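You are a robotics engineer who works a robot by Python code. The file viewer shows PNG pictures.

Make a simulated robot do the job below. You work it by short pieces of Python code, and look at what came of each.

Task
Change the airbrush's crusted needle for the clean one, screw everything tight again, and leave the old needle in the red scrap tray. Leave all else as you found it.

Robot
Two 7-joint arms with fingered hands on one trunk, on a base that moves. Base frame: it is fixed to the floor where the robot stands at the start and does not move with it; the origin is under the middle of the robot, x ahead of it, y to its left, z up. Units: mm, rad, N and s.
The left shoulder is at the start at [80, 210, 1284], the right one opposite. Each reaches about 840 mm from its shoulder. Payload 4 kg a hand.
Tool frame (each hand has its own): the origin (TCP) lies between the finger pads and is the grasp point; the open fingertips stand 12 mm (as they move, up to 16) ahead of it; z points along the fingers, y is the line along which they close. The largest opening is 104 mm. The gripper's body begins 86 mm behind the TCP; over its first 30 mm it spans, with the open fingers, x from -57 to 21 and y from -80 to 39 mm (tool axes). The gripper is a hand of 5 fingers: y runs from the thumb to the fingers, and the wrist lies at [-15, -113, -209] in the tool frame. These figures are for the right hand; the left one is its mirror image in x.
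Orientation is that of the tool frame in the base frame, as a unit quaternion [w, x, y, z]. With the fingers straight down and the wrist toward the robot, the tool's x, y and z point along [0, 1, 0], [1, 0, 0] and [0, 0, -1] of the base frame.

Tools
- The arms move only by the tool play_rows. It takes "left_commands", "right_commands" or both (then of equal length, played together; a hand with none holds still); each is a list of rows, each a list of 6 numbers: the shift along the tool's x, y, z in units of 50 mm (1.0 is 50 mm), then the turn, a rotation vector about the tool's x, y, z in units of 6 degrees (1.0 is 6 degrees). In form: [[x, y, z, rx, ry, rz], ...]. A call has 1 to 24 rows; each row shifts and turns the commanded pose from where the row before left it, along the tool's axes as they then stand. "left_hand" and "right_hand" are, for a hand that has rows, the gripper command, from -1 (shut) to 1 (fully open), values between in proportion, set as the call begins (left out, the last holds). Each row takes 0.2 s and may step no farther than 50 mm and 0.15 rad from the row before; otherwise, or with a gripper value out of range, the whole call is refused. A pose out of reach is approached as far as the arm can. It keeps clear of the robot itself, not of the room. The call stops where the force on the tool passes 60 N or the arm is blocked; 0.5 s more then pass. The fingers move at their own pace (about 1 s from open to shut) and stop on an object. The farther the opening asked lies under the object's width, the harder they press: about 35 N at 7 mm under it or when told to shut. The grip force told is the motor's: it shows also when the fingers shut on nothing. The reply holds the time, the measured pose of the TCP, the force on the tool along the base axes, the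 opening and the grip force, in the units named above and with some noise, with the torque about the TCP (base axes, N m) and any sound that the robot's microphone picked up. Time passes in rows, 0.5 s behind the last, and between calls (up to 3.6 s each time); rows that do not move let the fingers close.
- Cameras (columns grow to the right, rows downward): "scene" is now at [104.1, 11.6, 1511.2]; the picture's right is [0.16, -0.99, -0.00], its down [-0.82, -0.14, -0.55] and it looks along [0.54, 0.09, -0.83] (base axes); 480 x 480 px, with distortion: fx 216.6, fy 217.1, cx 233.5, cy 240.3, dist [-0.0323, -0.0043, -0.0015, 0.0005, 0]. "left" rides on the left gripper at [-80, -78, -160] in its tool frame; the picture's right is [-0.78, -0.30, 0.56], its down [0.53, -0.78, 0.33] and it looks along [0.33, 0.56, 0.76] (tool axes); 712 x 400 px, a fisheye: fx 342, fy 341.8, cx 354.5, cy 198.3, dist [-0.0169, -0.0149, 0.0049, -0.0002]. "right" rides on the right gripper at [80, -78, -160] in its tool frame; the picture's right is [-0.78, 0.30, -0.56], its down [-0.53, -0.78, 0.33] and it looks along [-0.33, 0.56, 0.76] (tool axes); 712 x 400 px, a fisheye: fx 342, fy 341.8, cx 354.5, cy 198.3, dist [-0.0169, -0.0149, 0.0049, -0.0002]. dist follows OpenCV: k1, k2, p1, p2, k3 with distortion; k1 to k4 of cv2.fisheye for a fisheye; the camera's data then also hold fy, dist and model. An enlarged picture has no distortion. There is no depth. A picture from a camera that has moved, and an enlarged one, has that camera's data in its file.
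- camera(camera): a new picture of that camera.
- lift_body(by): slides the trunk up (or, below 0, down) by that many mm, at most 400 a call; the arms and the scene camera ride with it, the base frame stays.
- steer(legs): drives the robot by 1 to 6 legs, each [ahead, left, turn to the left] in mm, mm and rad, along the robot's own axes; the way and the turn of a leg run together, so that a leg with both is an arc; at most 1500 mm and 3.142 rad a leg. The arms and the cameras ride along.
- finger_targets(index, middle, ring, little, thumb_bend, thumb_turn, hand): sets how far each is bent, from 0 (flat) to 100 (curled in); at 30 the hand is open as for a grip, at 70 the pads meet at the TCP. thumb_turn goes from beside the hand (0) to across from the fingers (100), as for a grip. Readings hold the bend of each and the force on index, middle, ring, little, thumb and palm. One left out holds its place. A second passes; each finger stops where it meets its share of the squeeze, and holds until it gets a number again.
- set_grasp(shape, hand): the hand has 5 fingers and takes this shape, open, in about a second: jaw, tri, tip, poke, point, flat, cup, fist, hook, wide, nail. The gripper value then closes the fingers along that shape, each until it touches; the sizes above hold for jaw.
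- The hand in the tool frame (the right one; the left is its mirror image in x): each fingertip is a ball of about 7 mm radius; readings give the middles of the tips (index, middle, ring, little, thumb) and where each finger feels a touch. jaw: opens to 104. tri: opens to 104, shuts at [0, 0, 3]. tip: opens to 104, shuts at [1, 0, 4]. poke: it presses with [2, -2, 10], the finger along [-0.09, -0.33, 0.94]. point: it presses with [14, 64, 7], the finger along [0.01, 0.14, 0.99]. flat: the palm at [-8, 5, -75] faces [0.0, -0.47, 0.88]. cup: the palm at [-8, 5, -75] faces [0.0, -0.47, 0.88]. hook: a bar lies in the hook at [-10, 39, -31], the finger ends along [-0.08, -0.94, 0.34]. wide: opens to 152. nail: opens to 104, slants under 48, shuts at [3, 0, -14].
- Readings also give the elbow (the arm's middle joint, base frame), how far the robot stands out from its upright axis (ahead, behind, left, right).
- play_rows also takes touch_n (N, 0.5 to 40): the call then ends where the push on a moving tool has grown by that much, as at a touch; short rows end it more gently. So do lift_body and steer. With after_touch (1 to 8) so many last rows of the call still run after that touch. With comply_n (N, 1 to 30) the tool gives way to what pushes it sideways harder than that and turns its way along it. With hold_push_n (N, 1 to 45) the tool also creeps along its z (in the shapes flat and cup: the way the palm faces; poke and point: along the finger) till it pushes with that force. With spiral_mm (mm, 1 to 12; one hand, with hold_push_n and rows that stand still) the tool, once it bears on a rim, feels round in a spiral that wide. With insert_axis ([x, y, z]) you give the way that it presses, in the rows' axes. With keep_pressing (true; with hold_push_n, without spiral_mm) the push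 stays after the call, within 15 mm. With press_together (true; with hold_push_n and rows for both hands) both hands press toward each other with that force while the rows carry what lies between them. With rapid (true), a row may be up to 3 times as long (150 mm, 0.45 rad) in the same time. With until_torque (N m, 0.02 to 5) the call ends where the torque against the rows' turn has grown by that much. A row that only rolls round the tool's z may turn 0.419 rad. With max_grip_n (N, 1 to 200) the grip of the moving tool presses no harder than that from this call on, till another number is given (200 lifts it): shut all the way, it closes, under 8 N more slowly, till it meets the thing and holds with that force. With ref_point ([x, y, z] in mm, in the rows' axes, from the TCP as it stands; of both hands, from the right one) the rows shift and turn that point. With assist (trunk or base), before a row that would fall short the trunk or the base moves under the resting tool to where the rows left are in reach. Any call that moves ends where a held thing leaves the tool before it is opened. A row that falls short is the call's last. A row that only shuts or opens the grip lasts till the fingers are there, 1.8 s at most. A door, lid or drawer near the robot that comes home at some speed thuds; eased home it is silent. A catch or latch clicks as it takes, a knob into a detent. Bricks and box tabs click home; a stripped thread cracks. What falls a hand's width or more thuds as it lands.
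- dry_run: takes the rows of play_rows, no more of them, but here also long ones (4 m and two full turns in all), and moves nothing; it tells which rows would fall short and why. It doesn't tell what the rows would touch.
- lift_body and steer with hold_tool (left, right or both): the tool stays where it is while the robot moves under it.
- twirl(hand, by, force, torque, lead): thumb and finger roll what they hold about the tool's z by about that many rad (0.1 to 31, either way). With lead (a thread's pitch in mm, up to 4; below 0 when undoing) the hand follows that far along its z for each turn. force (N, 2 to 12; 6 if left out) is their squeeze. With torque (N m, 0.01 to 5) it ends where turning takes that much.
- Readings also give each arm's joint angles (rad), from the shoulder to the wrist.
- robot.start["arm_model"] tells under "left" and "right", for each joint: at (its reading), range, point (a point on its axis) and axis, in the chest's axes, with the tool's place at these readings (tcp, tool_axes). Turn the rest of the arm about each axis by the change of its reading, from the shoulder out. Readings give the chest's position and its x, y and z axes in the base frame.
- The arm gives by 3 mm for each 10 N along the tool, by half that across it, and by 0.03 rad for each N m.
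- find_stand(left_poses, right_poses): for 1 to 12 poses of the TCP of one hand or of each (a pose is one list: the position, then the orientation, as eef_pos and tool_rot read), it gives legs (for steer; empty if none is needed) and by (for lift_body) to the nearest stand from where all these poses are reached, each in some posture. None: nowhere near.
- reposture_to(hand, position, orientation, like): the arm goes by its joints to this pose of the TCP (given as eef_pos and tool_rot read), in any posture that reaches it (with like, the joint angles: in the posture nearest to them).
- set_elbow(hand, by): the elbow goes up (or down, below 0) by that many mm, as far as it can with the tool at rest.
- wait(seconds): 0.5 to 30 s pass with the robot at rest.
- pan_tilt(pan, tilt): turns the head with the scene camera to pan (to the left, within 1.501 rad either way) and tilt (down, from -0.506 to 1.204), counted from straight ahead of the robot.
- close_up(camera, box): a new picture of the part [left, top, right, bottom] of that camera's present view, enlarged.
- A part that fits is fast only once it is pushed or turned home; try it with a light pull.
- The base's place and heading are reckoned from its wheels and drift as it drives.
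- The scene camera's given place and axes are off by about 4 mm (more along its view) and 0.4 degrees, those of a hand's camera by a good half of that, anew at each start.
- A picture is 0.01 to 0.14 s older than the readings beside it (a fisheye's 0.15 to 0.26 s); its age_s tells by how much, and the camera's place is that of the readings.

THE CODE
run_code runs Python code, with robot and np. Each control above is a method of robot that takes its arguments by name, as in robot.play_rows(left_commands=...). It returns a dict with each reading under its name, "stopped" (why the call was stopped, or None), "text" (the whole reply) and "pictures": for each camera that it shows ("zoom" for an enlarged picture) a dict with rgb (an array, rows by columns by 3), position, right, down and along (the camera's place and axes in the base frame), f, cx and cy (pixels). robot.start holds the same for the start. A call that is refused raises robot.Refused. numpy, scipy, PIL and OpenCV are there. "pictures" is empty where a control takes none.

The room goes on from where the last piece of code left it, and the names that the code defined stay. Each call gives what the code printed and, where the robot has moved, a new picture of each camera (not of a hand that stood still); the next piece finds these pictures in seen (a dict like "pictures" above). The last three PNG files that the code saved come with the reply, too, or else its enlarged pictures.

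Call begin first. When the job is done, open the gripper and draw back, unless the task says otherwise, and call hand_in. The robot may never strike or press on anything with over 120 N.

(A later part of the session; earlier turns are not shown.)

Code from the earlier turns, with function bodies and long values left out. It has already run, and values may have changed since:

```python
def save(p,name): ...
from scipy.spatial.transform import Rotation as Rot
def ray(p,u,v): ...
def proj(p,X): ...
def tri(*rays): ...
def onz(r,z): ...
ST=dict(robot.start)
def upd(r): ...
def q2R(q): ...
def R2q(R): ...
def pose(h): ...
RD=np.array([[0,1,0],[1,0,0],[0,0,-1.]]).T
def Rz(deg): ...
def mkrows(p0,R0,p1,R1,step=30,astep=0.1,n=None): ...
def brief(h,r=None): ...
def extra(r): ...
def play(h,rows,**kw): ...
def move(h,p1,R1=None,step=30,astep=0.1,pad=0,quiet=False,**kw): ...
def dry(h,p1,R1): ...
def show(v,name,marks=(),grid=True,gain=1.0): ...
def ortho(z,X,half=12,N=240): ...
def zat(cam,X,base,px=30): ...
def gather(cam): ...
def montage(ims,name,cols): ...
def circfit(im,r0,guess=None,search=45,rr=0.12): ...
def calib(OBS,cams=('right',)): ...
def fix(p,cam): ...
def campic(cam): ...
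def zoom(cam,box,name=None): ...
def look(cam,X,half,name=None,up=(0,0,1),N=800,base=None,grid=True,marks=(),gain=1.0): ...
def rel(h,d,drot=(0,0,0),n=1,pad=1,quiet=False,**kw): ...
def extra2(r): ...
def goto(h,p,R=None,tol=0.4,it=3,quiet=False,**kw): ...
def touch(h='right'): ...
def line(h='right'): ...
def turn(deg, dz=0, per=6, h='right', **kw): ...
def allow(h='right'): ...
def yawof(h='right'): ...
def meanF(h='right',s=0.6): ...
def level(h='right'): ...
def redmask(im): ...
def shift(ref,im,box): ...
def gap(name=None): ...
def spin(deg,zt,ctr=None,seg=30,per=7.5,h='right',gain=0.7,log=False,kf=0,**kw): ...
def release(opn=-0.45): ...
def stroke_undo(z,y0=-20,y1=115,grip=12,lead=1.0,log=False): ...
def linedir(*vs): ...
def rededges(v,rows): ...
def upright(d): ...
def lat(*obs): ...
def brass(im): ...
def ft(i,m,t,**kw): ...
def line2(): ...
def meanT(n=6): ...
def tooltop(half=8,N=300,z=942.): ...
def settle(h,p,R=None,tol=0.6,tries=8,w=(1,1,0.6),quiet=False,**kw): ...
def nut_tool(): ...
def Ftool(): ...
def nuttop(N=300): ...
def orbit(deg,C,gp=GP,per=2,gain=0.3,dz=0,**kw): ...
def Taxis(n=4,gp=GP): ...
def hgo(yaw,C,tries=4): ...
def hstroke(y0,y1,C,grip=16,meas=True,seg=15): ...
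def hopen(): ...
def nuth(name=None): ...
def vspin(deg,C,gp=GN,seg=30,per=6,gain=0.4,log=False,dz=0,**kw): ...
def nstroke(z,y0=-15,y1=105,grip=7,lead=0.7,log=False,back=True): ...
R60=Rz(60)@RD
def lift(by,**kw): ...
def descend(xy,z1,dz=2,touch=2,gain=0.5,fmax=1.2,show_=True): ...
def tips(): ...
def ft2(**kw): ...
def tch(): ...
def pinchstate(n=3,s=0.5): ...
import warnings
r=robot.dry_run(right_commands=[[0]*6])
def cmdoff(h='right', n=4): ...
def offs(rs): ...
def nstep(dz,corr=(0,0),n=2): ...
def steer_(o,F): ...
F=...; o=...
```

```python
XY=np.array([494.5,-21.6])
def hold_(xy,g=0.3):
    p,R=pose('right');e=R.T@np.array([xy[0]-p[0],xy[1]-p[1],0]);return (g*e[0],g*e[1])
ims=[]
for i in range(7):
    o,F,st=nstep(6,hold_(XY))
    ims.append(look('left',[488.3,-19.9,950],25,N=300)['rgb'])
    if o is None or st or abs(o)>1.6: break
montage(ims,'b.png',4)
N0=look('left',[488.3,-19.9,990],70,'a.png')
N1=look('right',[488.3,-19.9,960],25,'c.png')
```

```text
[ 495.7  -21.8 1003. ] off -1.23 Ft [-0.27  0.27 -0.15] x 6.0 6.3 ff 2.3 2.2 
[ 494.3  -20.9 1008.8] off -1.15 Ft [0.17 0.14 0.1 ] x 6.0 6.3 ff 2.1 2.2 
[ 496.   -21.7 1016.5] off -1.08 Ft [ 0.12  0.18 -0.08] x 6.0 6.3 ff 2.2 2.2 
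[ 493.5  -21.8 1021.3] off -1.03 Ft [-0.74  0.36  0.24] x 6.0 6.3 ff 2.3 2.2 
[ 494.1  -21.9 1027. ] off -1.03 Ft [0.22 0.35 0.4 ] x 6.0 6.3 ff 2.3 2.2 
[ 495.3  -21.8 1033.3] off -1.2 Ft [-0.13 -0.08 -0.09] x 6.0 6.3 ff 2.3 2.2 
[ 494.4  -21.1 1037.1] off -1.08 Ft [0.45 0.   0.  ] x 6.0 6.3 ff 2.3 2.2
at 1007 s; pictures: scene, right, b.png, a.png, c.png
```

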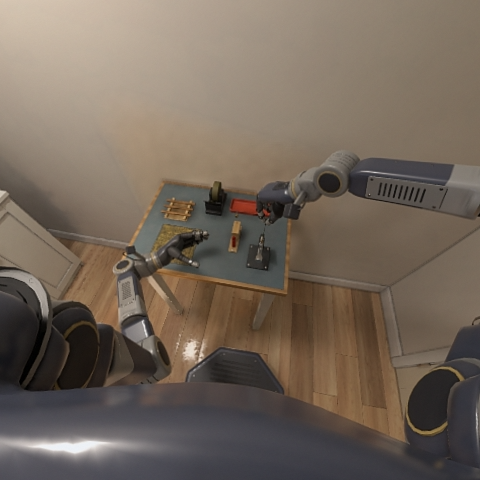

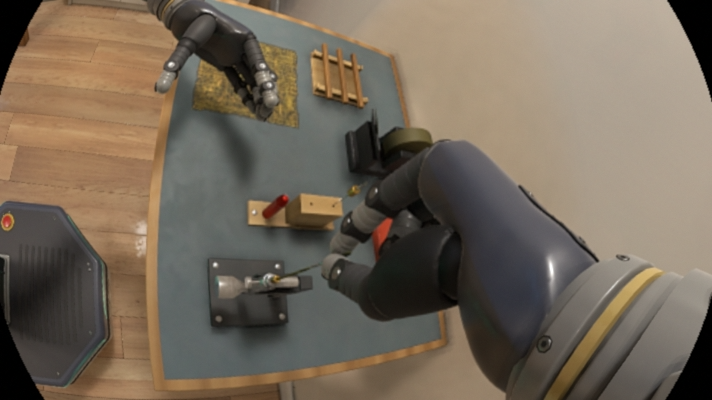

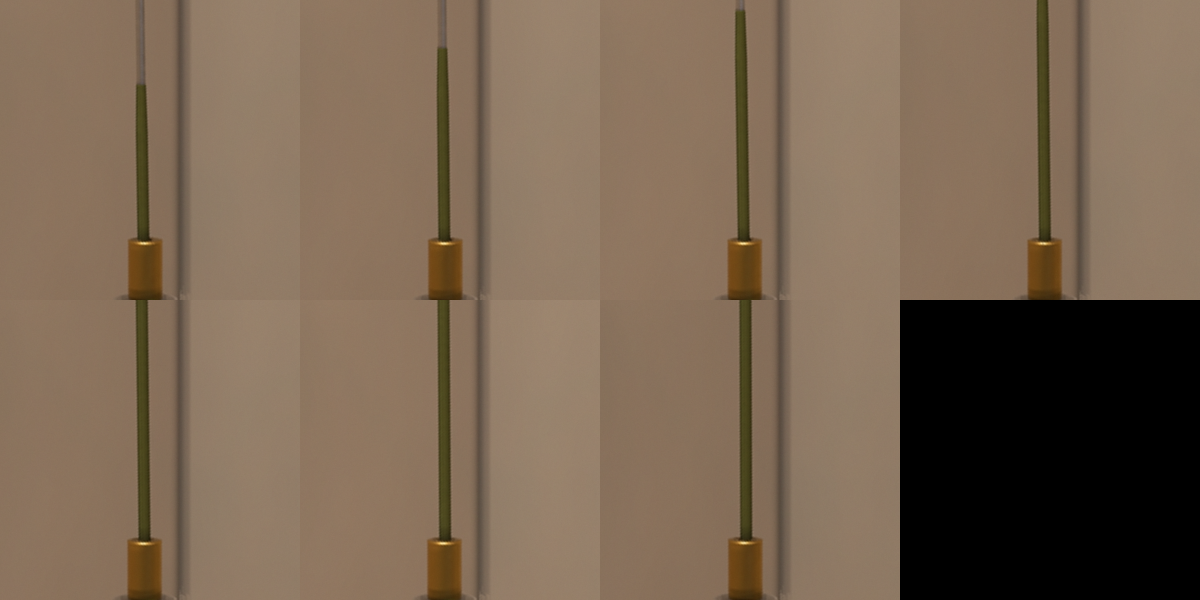

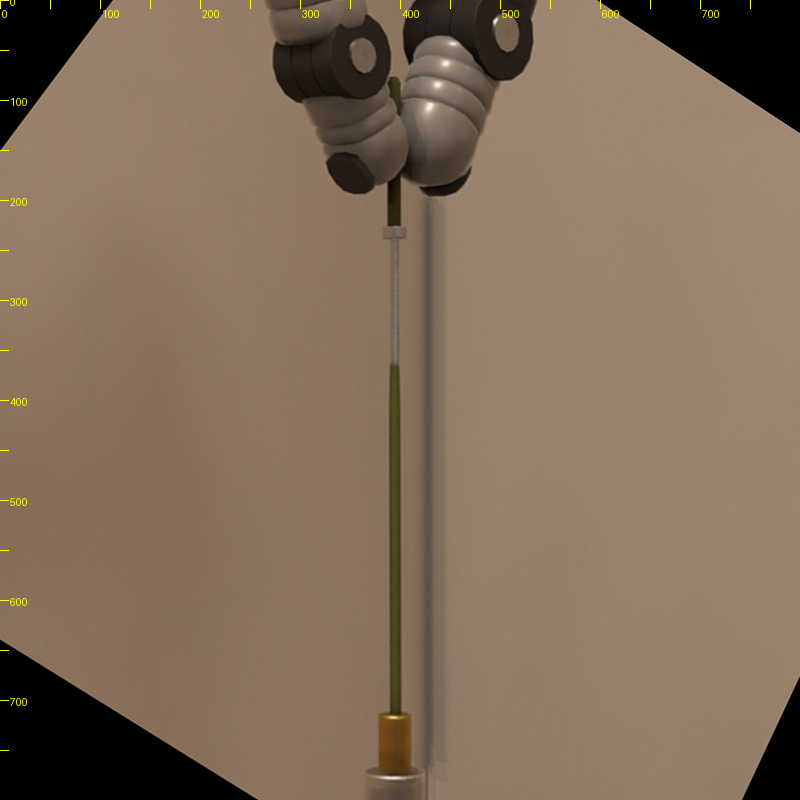

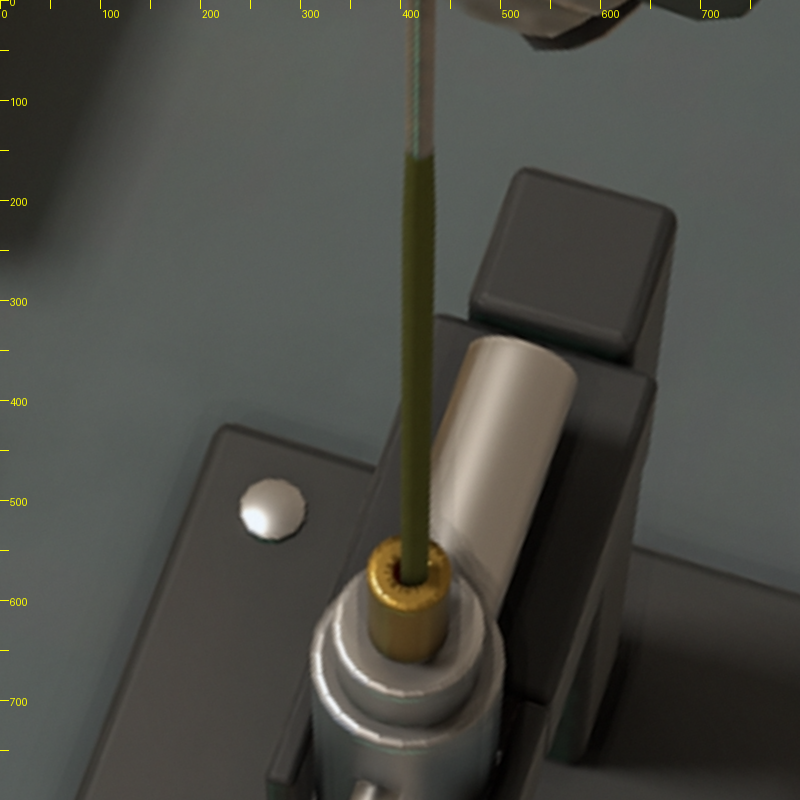

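```python
ims=[]
for i in range(4):
    o,F,st=nstep(5,hold_(XY))
    ims.append(look('left',[488.3,-19.9,945],20,N=400)['rgb'])
    if o is None or st or abs(o)>1.8: break
montage(ims,'b.png',4)
N0=look('left',[488.3,-19.9,1000],80,'a.png')
N1=look('right',[488.3,-19.9,945],25,'c.png')
```

```text
[ 495.   -21.8 1043.9] off -1.68 Ft [ 0.14 -0.24  0.15] x 6.0 6.3 ff 2.2 2.1 
[ 495.6  -21.  1050.1] off -1.1 Ft [ 0.15 -0.1   0.15] x 6.0 6.3 ff 2.2 2.1 
[ 494.6  -20.5 1053.8] off -1.55 Ft [-0.17  0.36  0.2 ] x 6.0 6.3 ff 2.2 2.2 
[ 495.1  -22.2 1058.7] off -1.0 Ft [-0.34 -0.16 -0.16] x 6.0 6.3 ff 2.2 2.1
at 1012 s; pictures: scene, right, b.png, a.png, c.png
```

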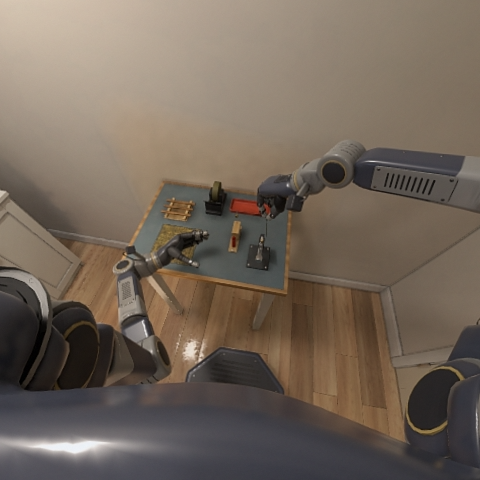

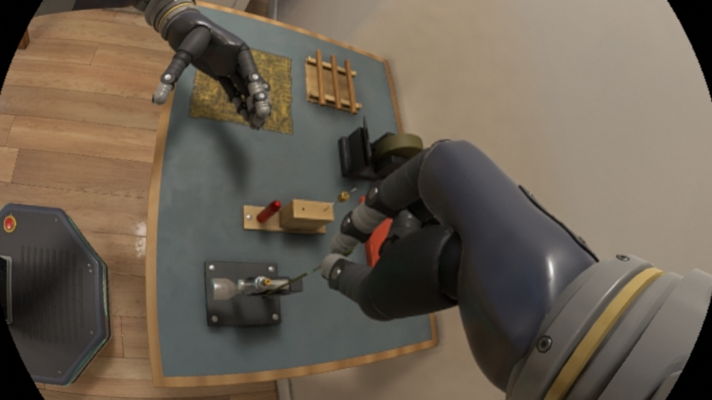

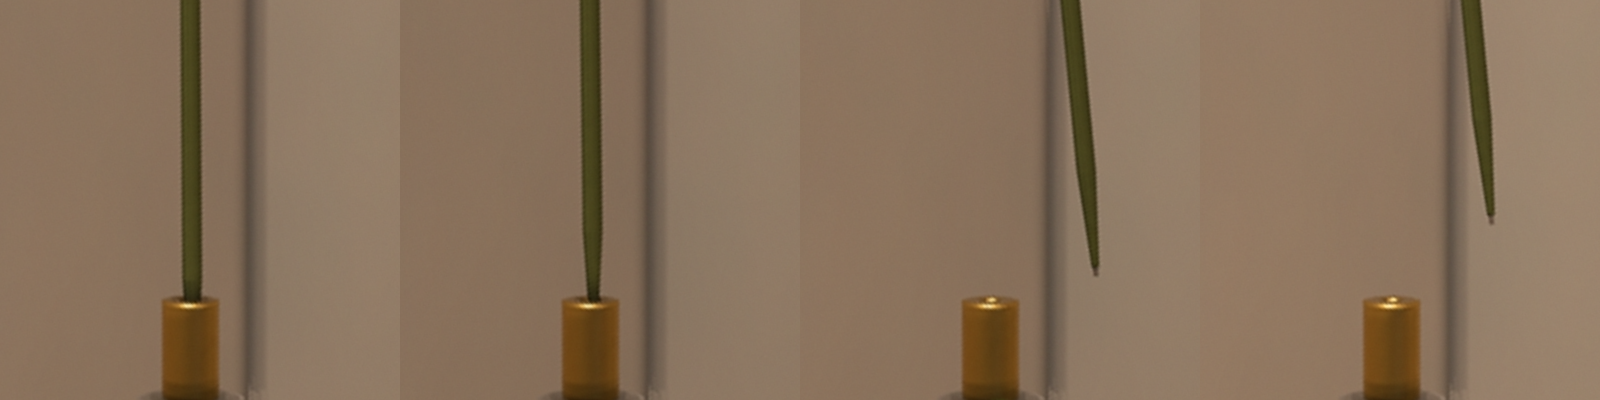

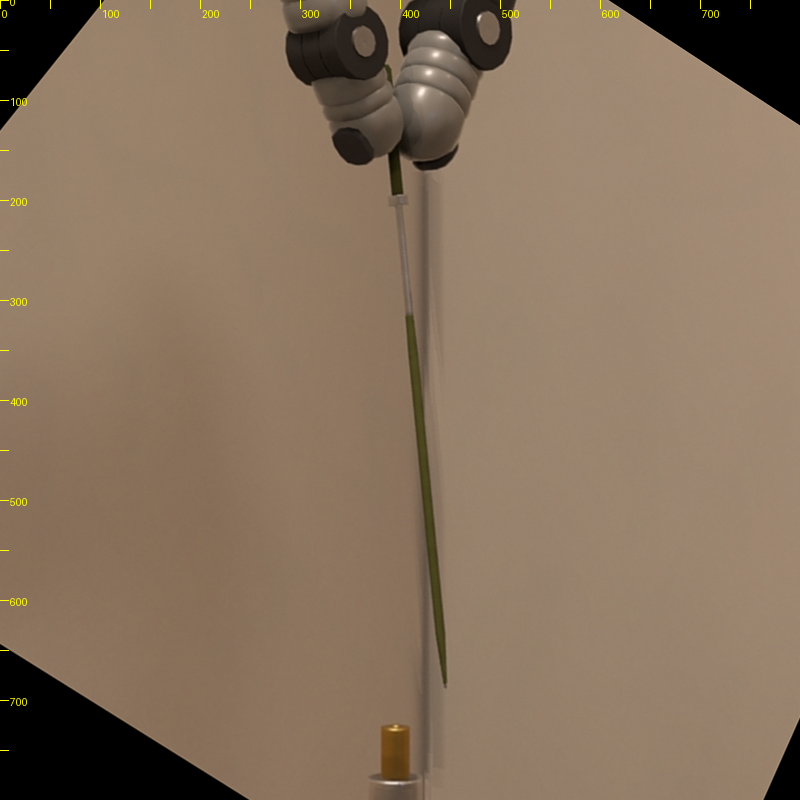

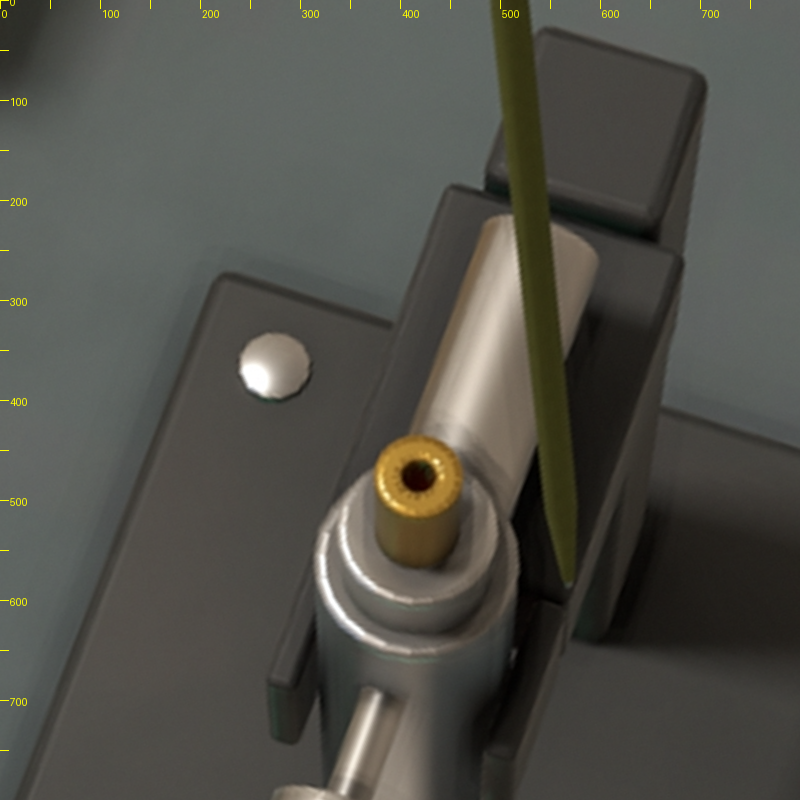

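```python
print('hole',tri(ray(N0,395,727),ray(N1,418,476)),'tip',tri(ray(N0,446,688),ray(N1,568,587)),pose('right')[0])
P0=fix(robot.start['pictures']['right'],'right');PL=robot.start['pictures']['left']
for a,b in [((168,21),(461,118)),((243,72),(551,59)),((219,97),(578,91)),((144,42),(484,153))]:
    print(tri(ray(P0,*a),ray(PL,*b)))
o,F,st=nstep(15,n=5)
TS=look('scene',[690,30,815],120,'a.png',up=(1,0,0))
```

```text
hole (array([488.79, -20.98, 934.2 ]), [0.97, 0.97]) tip (array([481.96, -32.87, 940.76]), [0.96, 0.96]) [ 495.1  -22.2 1058.7]
(array([763.7 , 120.06, 824.46]), [0.88, 0.88])
(array([762.66, -48.04, 821.17]), [0.12, 0.12])
(array([698.79, -44.29, 812.84]), [0.24, 0.24])
(array([703.21, 121.68, 815.36]), [1.1, 1.1])
[ 492.9  -22.4 1072.6] off -0.98 Ft [ 0.06 -0.05  0.27] x 6.0 6.3 ff 2.2 2.2
at 1014 s; pictures: scene, right, a.png
```

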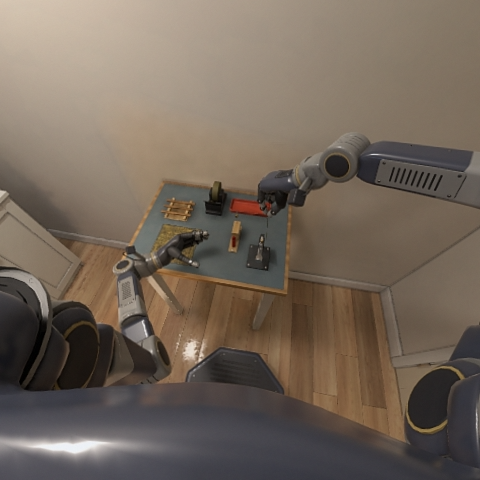

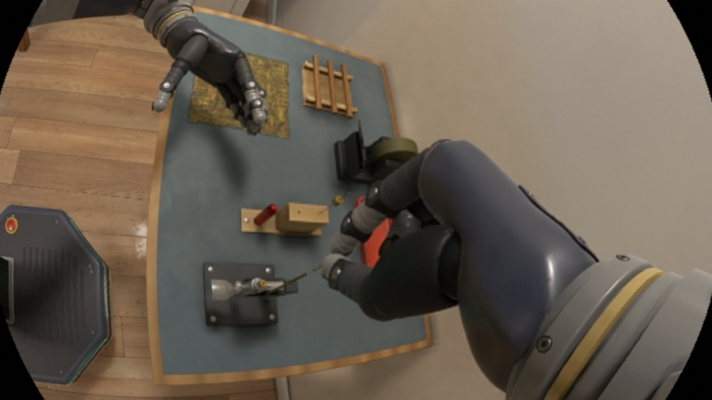

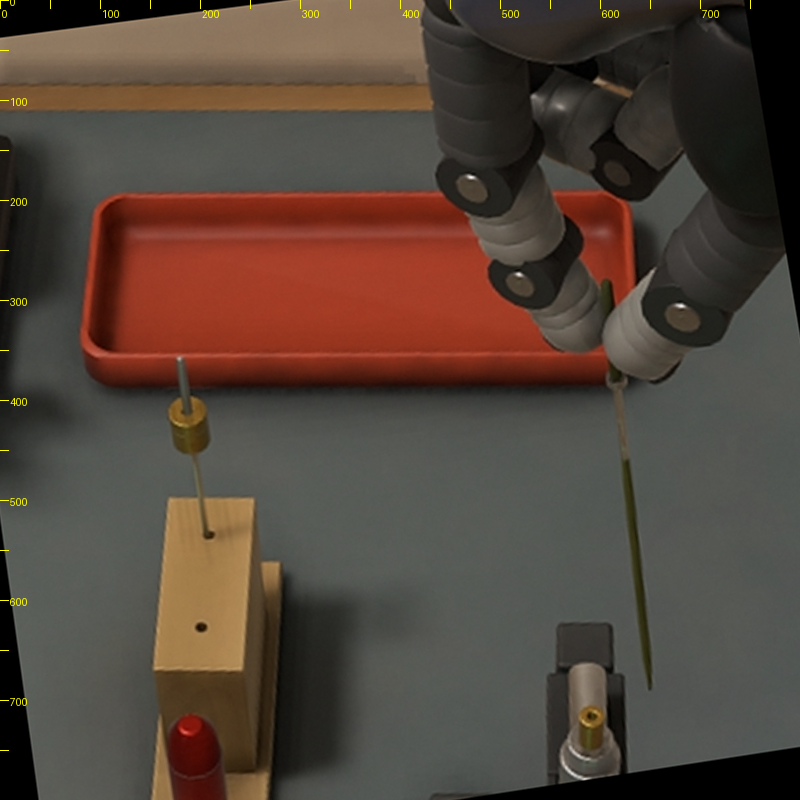

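```python
def Rx(deg): return Rot.from_euler('x',deg,degrees=True).as_matrix()
Rt=Rx(25)@RD;print(Rt)
dry('right',[725,5,1050],Rt)
move('right',[600,-30,1072],Rz(20)@RD,step=12,astep=0.06);nstep(0)
move('right',[730,10,1050],Rt,step=12,astep=0.05);o,F,st=nstep(0)
print(ST['right_joint angles'],ST['right_elbow'])
TR=look('right',[730,45,930],90,'a.png')
TS=look('scene',[730,40,900],130,'b.png',up=(1,0,0))
```

```text
[[ 0.    1.    0.  ]
 [ 0.91  0.    0.42]
 [ 0.42  0.   -0.91]]
every row is in reach
right fingertips at the last pose, as now bent (base frame): [[733.0, 11.0, 1051.0], [722.0, -24.0, 1091.0], [719.0, -42.0, 1093.0], [718.0, -55.0, 1094.0], [719.0, 10.0, 1053.0]]
right t 1016.3 pos [ 600.   -30.7 1075.2] rotv-from-down(deg) [-0.24 -0.08 19.79] F [0.1, 0.3, 0.1] T [0.02, 0.02, 0.01] open 0.2 grip 2.4 ff [2.2, 0.1, 0.0, 0.0, 2.2, 0.1] stopped None
  | right_touch: [[5.4, 1.8, 3.1], -, -, -, [5.1, -1.1, 3.1]]
  | right joints allow a turn about the tool's z of: [2.094, -1.745]
[ 599.6  -31.1 1075.4] off -1.35 Ft [-0.04 -0.11  0.05] x 6.0 6.3 ff 2.2 2.2 
right t 1020.1 pos [ 732.5   12.7 1049.1] rotv-from-down(deg) [25.24 -0.08  0.  ] F [-0.2, 0.8, 0.3] T [0.0, 0.05, 0.0] open 0.2 grip 2.0 ff [2.1, 0.0, 0.1, 0.0, 2.2, 0.0] stopped None
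  | right_touch: [[5.1, 2.3, 3.4], -, -, -, [4.8, -0.6, 3.1]]
  | right joints allow a turn about the tool's z of: [0.873, -0.873]
[ 732.4   12.8 1049.1] off -1.15 Ft [-0.18  0.04 -0.08] x 6.0 6.3 ff 2.3 2.2 
[0.124, 1.559, -1.812, 0.698, 1.691, -0.642, 0.744] [374.7, -267.9, 1284.0]
at 1021 s; pictures: scene, right, a.png, b.png
```

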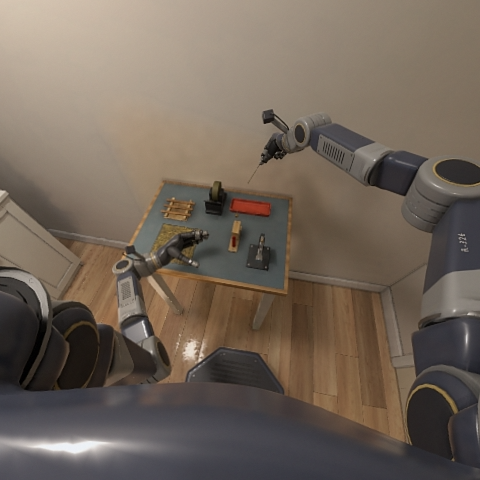

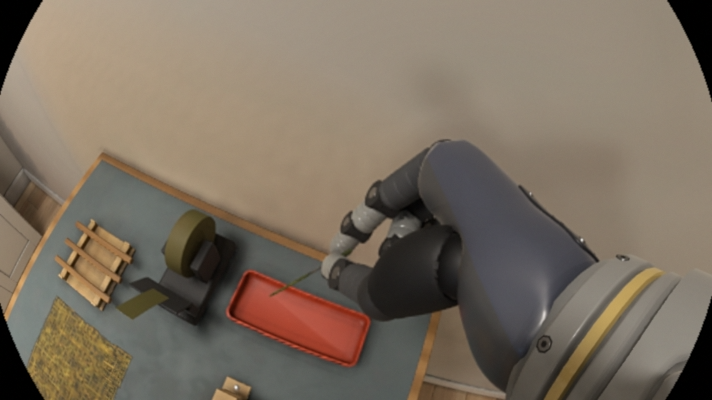

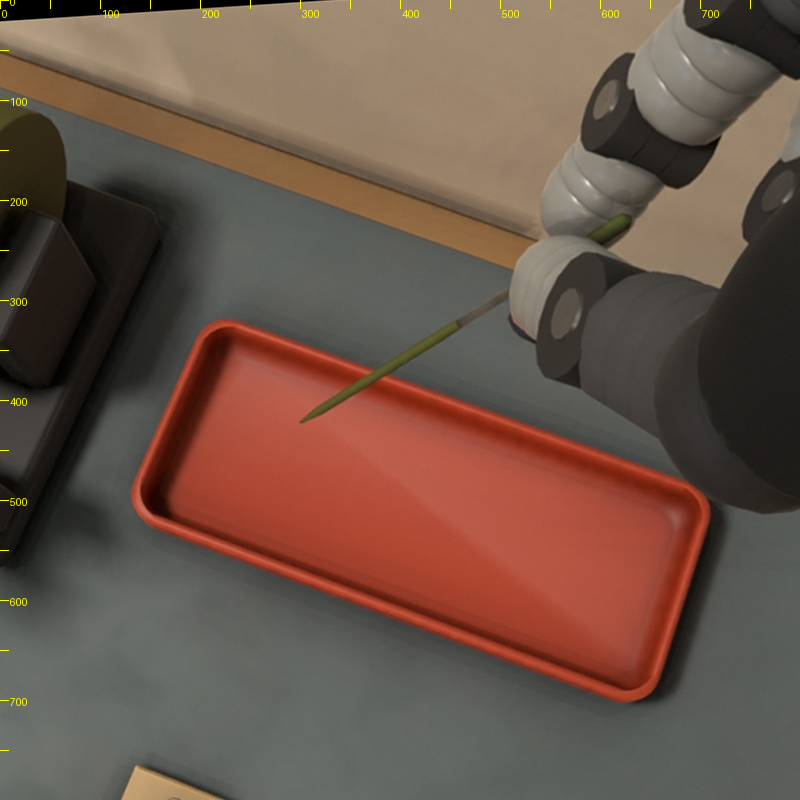

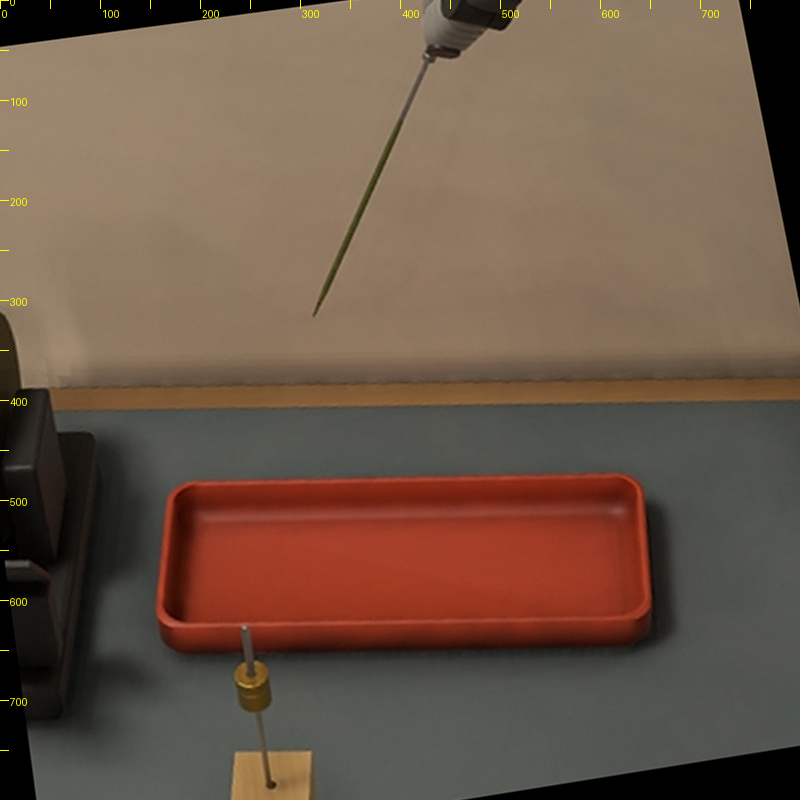

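```python
tipT=np.array([6,-15.8,118.])
p,R=pose('right');print('tip est',p+R@tipT,tri(ray(TR,301,422),ray(TS,314,316)))
move('right',np.array([725,92,944.6])-Rt@tipT,Rt,step=8,pad=1)
r=lift(-115,hold_tool='left');o,F,st=nstep(0);print(pose('left')[0],ST['left_elbow'],ST['right_elbow'],ST['chest position'])
p,R=pose('right');print('tip est',p+R@tipT)
TR=look('right',[730,60,850],80,'a.png')
TS=look('scene',[730,50,850],100,'b.png',up=(1,0,0))
```

```text
tip est [716.76  68.55 944.9 ] (array([712.47,  62.18, 953.93]), [1.77, 1.77])
right t 1022.9 pos [ 739.5   33.6 1049.9] rotv-from-down(deg) [25.32 -0.16  0.  ] F [0.4, -0.6, -1.4] T [0.0, 0.05, -0.03] open 0.2 grip 2.5 ff [2.1, 0.0, 0.0, 0.0, 2.2, 0.0] stopped None
  | right_touch: [[5.6, 2.1, 3.7], -, -, -, [5.2, -0.9, 2.7]]
  | right joints allow a turn about the tool's z of: [0.698, -0.698]
[740.7  33.5 934.7] off -0.95 Ft [ 0.07  0.2  -0.16] x 6.0 6.3 ff 2.2 2.3 
[440.2 169.7 915.3] [85.8, 201.0, 873.2] [378.3, -236.6, 1168.5] [4.2, -0.2, 1173.1]
tip est [725.06  89.25 830.5 ]
at 1026 s; pictures: scene, right, a.png, b.png
```

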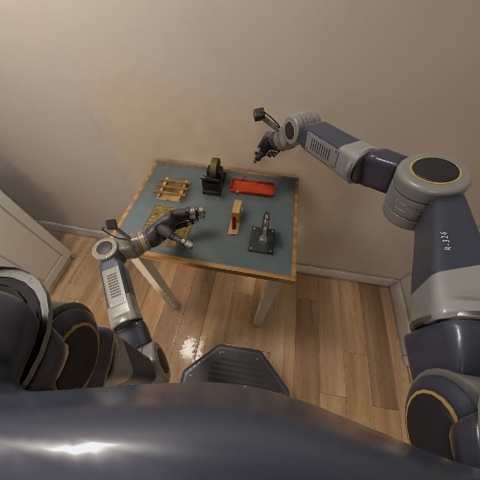

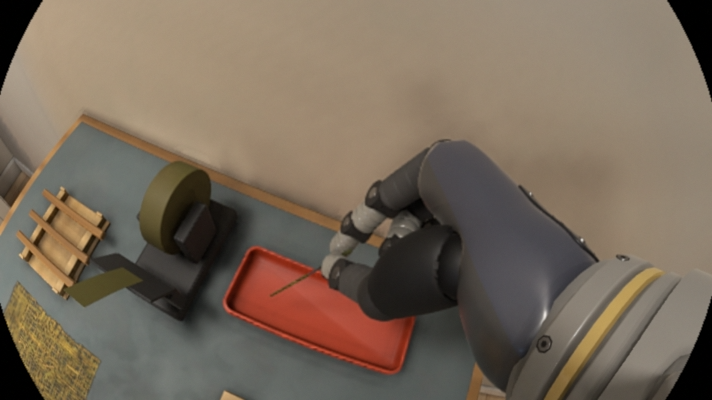

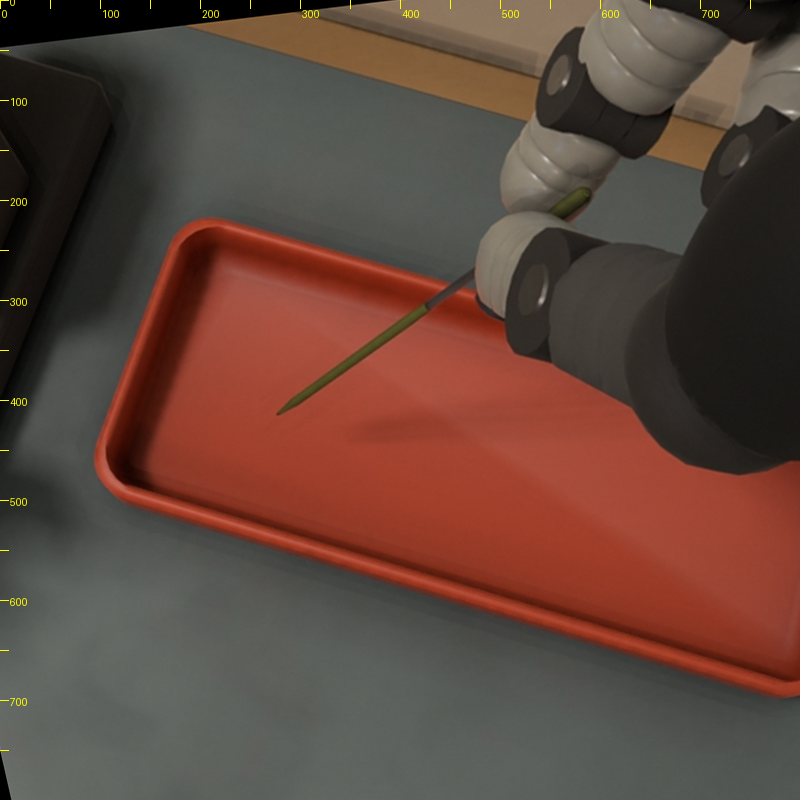

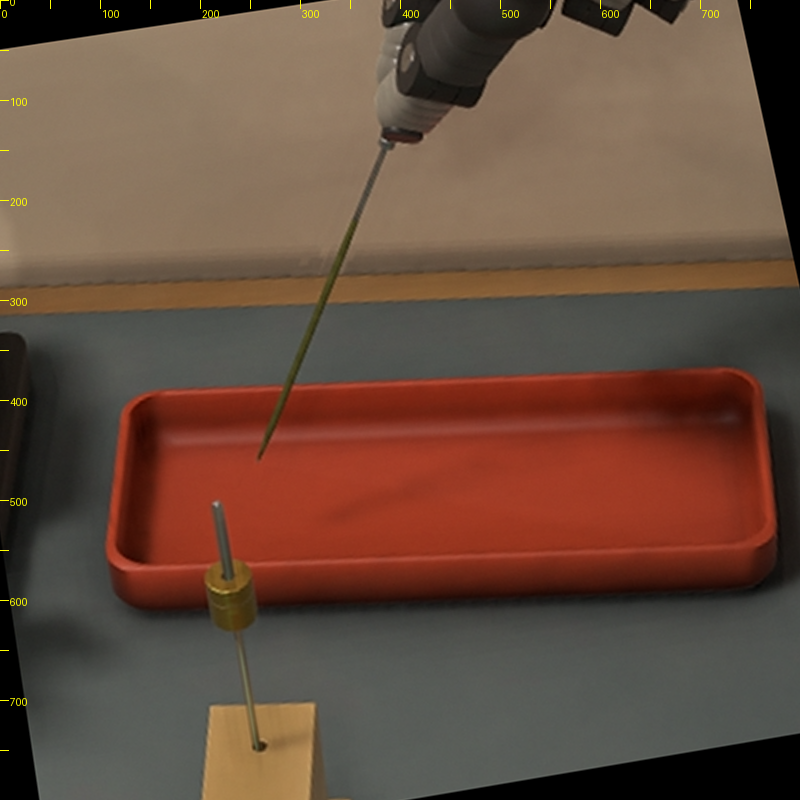

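```python
move('right',np.array([725,100,808])-Rt@tipT,Rt,step=4,pad=1,touch_n=3)
G3=np.array([5.2,0.5,3.1])
def held():
    ff=ST['right_finger forces'];return min(ff[0],ff[4])>0.8
for th in (30,38,46,54,62,70,77,82):
    t=np.radians(th);P=np.array([741,100-114.5*np.sin(t),805.5+114.5*np.cos(t)])
    Rr_=Rx(25 if th<65 else 18)@RD
    r=move('right',P-Rr_@G3,Rr_,step=5,astep=0.04,quiet=True,touch_n=3);line()
    if r['stopped'] or not held(): break
upd(robot.wait(seconds=0.5))
TR=look('right',[730,45,815],85,'a.png')
TS=look('scene',[730,40,820],100,'b.png',up=(1,0,0))
```

```text
right t 1028.1 pos [741.6  45.3 912.2] rotv-from-down(deg) [24.67  0.    0.08] F [-0.4, -0.3, 0.0] T [-0.03, 0.02, 0.03] open 0.2 grip 2.3 ff [2.2, 0.0, 0.0, 0.0, 2.3, 0.0] stopped None
  | right_touch: [[4.8, 1.1, 2.1], -, -, -, [4.9, -1.0, 3.0]]
  | right joints allow a turn about the tool's z of: [0.524, -0.524]
t1029 [738.9  38.4 906. ] [25.08  0.25 -0.16] F [0.3, -0.2, 1.2] T [0.01, -0.04, 0.0] op 0.2 ff [2.2, 0.0, 2.2] [' [[5.5, 1.4, 3.1], -, -, -, [4.5, -0.6, 3.2]]'] 
t1031 [741.1  21.2 894.7] [25.08  0.25 -0.16] F [0.2, 0.7, 0.2] T [-0.02, -0.04, -0.01] op 0.2 ff [2.3, 0.1, 2.2] [' [[4.9, 1.7, 2.9], -, -, -, [4.7, -0.7, 3.0]]'] 
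t1032 [738.3  12.6 885.2] [25.16 -0.33  0.16] F [0.3, 0.5, 0.0] T [0.01, -0.03, -0.03] op 0.2 ff [2.3, 0.0, 2.2] [' [[5.4, 1.9, 2.8], -, -, -, [4.9, -0.7, 3.2]]'] 
t1033 [742.9   1.1 875.2] [24.67 -0.16  0.08] F [0.1, 0.0, 0.6] T [0.01, 0.02, 0.03] op 0.2 ff [2.0, 0.0, 2.2] [' [[5.2, 1.6, 3.0], -, -, -, [5.2, -0.5, 2.9]]'] 
t1035 [740.6  -5.3 860.2] [25.08 -0.08  0.  ] F [0.1, 0.4, 0.3] T [-0.02, -0.01, -0.02] op 0.2 ff [0.0, 0.1, 0.0] [] stopped in row 4 (right hand): the held thing left the tool; the commanded pose is now the measured one
at 1035 s; pictures: scene, right, a.png, b.png
```

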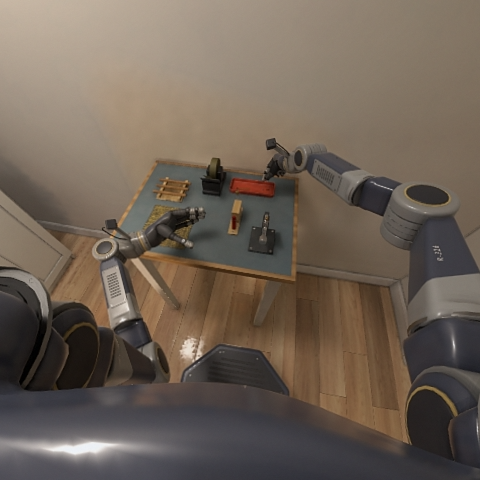

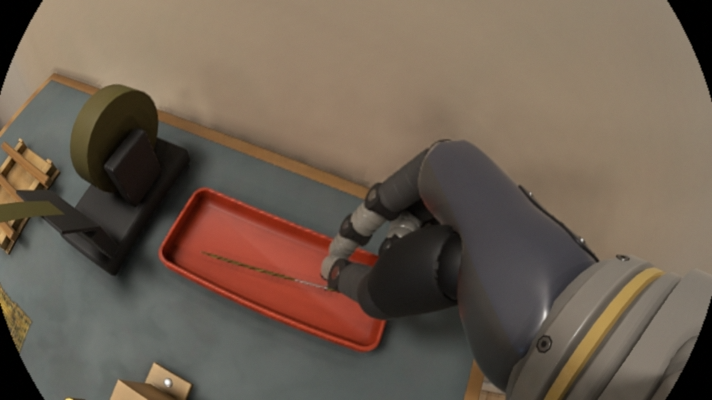

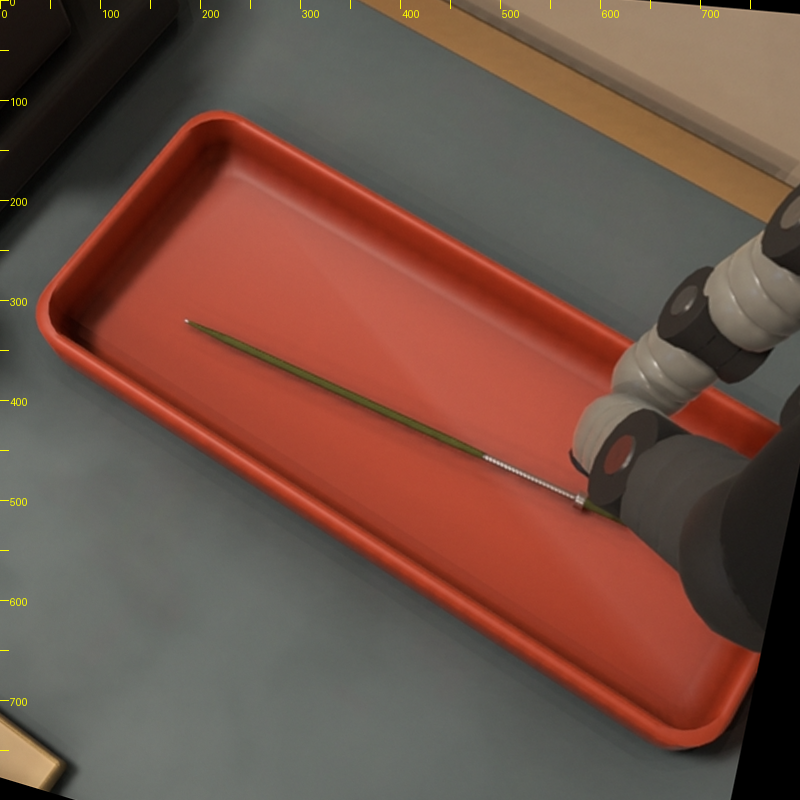

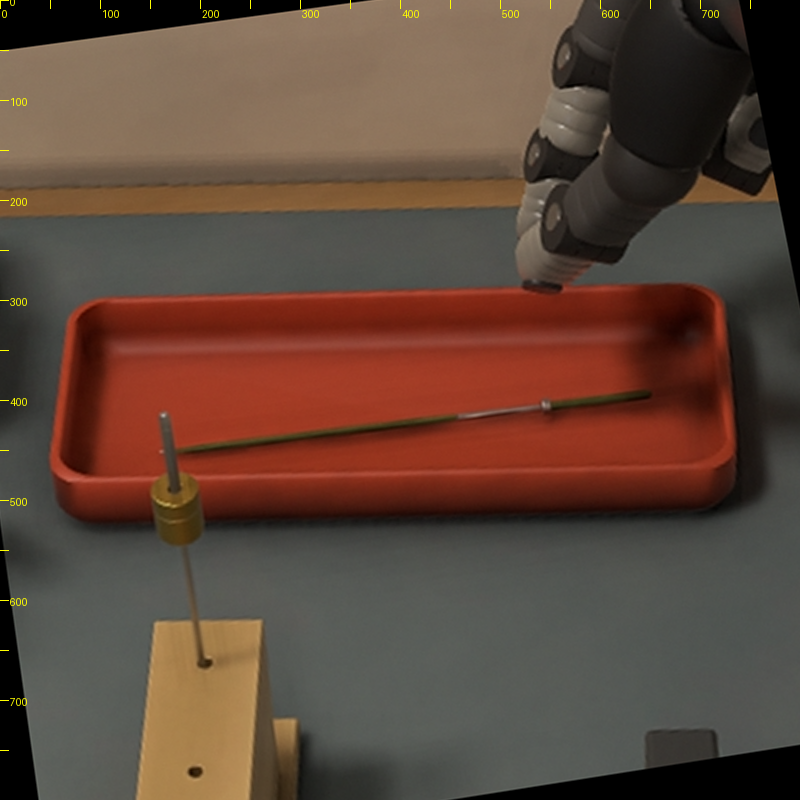

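```python
ft2(index=65,thumb_bend=65)
rel('right',[-5,0,45],n=4)
lift(115,hold_tool='left')
def RxT(deg): return Rot.from_euler('x',deg,degrees=True).as_matrix()
RN=R60@RxT(-5)
move('right',[608,77,1000],RN,step=15,astep=0.08,pad=1)
print(ST['right_joint angles'],ST['right_elbow'],ST['chest position'],pose('left')[0])
ft2(index=66,thumb_bend=66);print(tips())
settle('right',[608,77,950],RN,step=10,tries=2,touch_n=3)
upd(robot.wait(seconds=0.5))
N0=look('left',[602.4,78,925],35,'a.png')
N1=look('right',[602.4,78,925],30,'b.png')
```

```text
right t 1037.8 pos [734.6  -8.  903.8] rotv-from-down(deg) [25.08 -0.08  0.  ] F [0.2, 0.3, 0.2] T [-0.05, 0.0, 0.0] open 14.2 grip 0.2 ff [0.0, 0.0, 0.0, 0.0, 0.1, 0.0] stopped None
right t 1043.4 pos [ 606.3   78.8 1002.4] rotv-from-down(deg) [ 2.8  -4.67 59.66] F [0.1, -0.4, -0.7] T [-0.04, -0.02, 0.01] open 14.2 grip 0.0 ff [0.0, 0.0, 0.0, 0.0, 0.0, 0.0] stopped None
  | right joints allow a turn about the tool's z of: [0.175, -0.873]
[0.166, 1.454, -1.702, 1.004, 1.751, -0.684, -0.311] [370.3, -278.2, 1249.5] [3.7, 1.7, 1284.3] [440.6 170.9 915.3]
idx [6.0, 12.6, 4.1] mid [-9.3, -3.8, -47.2] th [5.7, -15.4, 3.0] d=28.0 bend [66.0, 93.0, 95.0, 96.0, 66.0, 98.0] grip 0.1 ff [0.0, 0.0]
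t1048 [608.4  77.2 949.6] [ 2.72 -4.42 60.39] F [0.0, -0.3, 0.9] T [-0.02, 0.01, 0.01] op 11.9 ff [0.0, 0.0, 0.1] []
at 1049 s; pictures: scene, right, a.png, b.png
```

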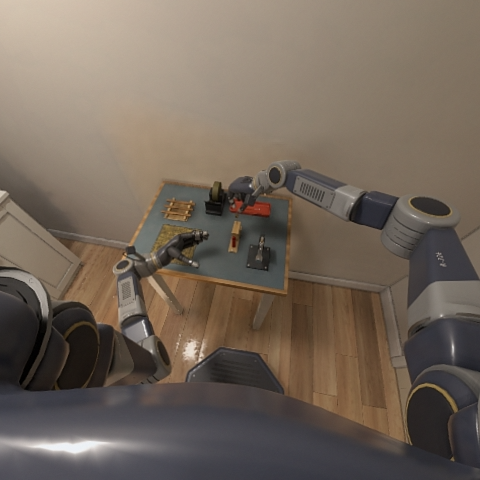

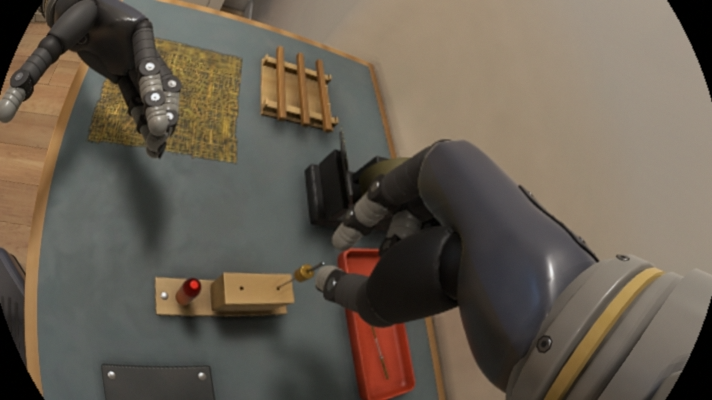

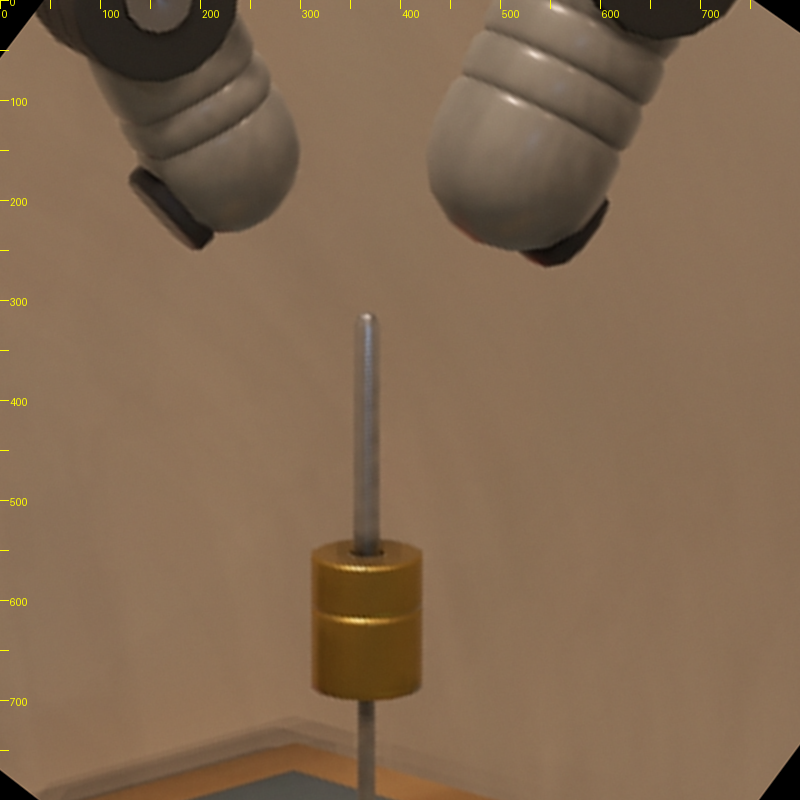

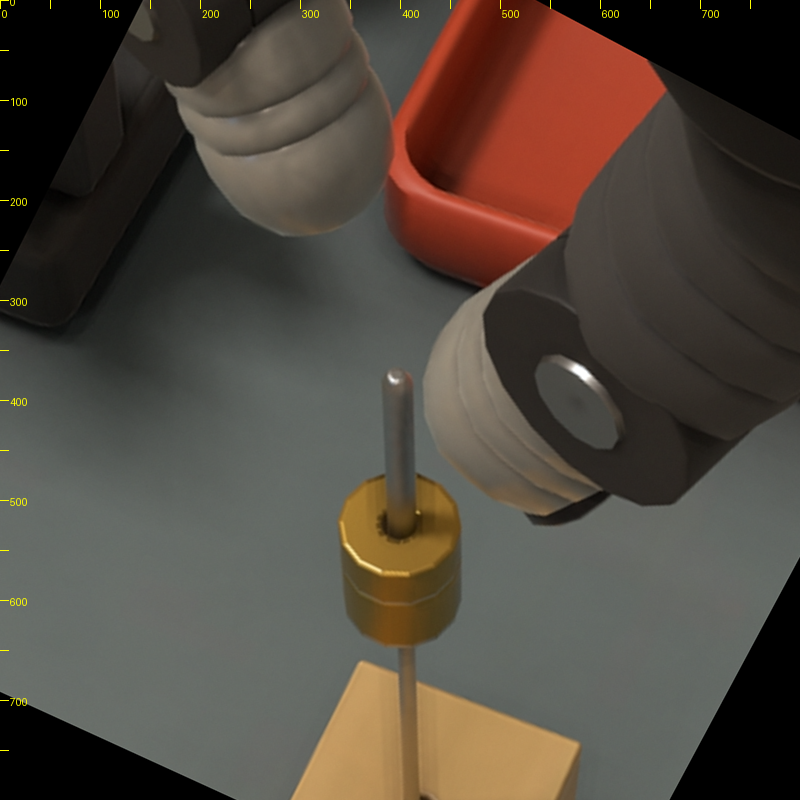

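```python
x=lat((N0,4),(N1,-10));Tg=pose('right')[0]+[x[0],x[1],-22.8];print(Tg)
settle('right',Tg,None,step=5,touch_n=3,tol=0.5,w=(1,1,0.5))
ft2(index=68.5,thumb_bend=68.5);upd(robot.wait(seconds=0.7));print(tips(),pose('right')[0],cmdoff())
N0=look('left',[603,79,920],25,'a.png')
N1=look('right',[603,79,920],20,'b.png')
```

```text
lat [-0.91  0.45] res [-0.  0.]
[607.39  77.85 926.8 ]
t1051 [607.6  78.1 926.6] [ 2.72 -4.42 60.39] F [-0.2, -0.1, 0.0] T [0.02, 0.0, 0.02] op 11.9 ff [0.0, 0.0, 0.0] [] 
idx [5.2, 10.5, 3.7] mid [-9.3, -3.8, -47.2] th [5.7, -11.4, 3.3] d=21.9 bend [68.0, 93.0, 95.0, 96.0, 68.0, 99.0] grip 0.0 ff [0.0, 0.1] [607.6  78.1 926.7] (array([-0.78, -1.29,  0.06]), array([0.18, 0.28, 0.18]))
at 1052 s; pictures: scene, right, a.png, b.png
```

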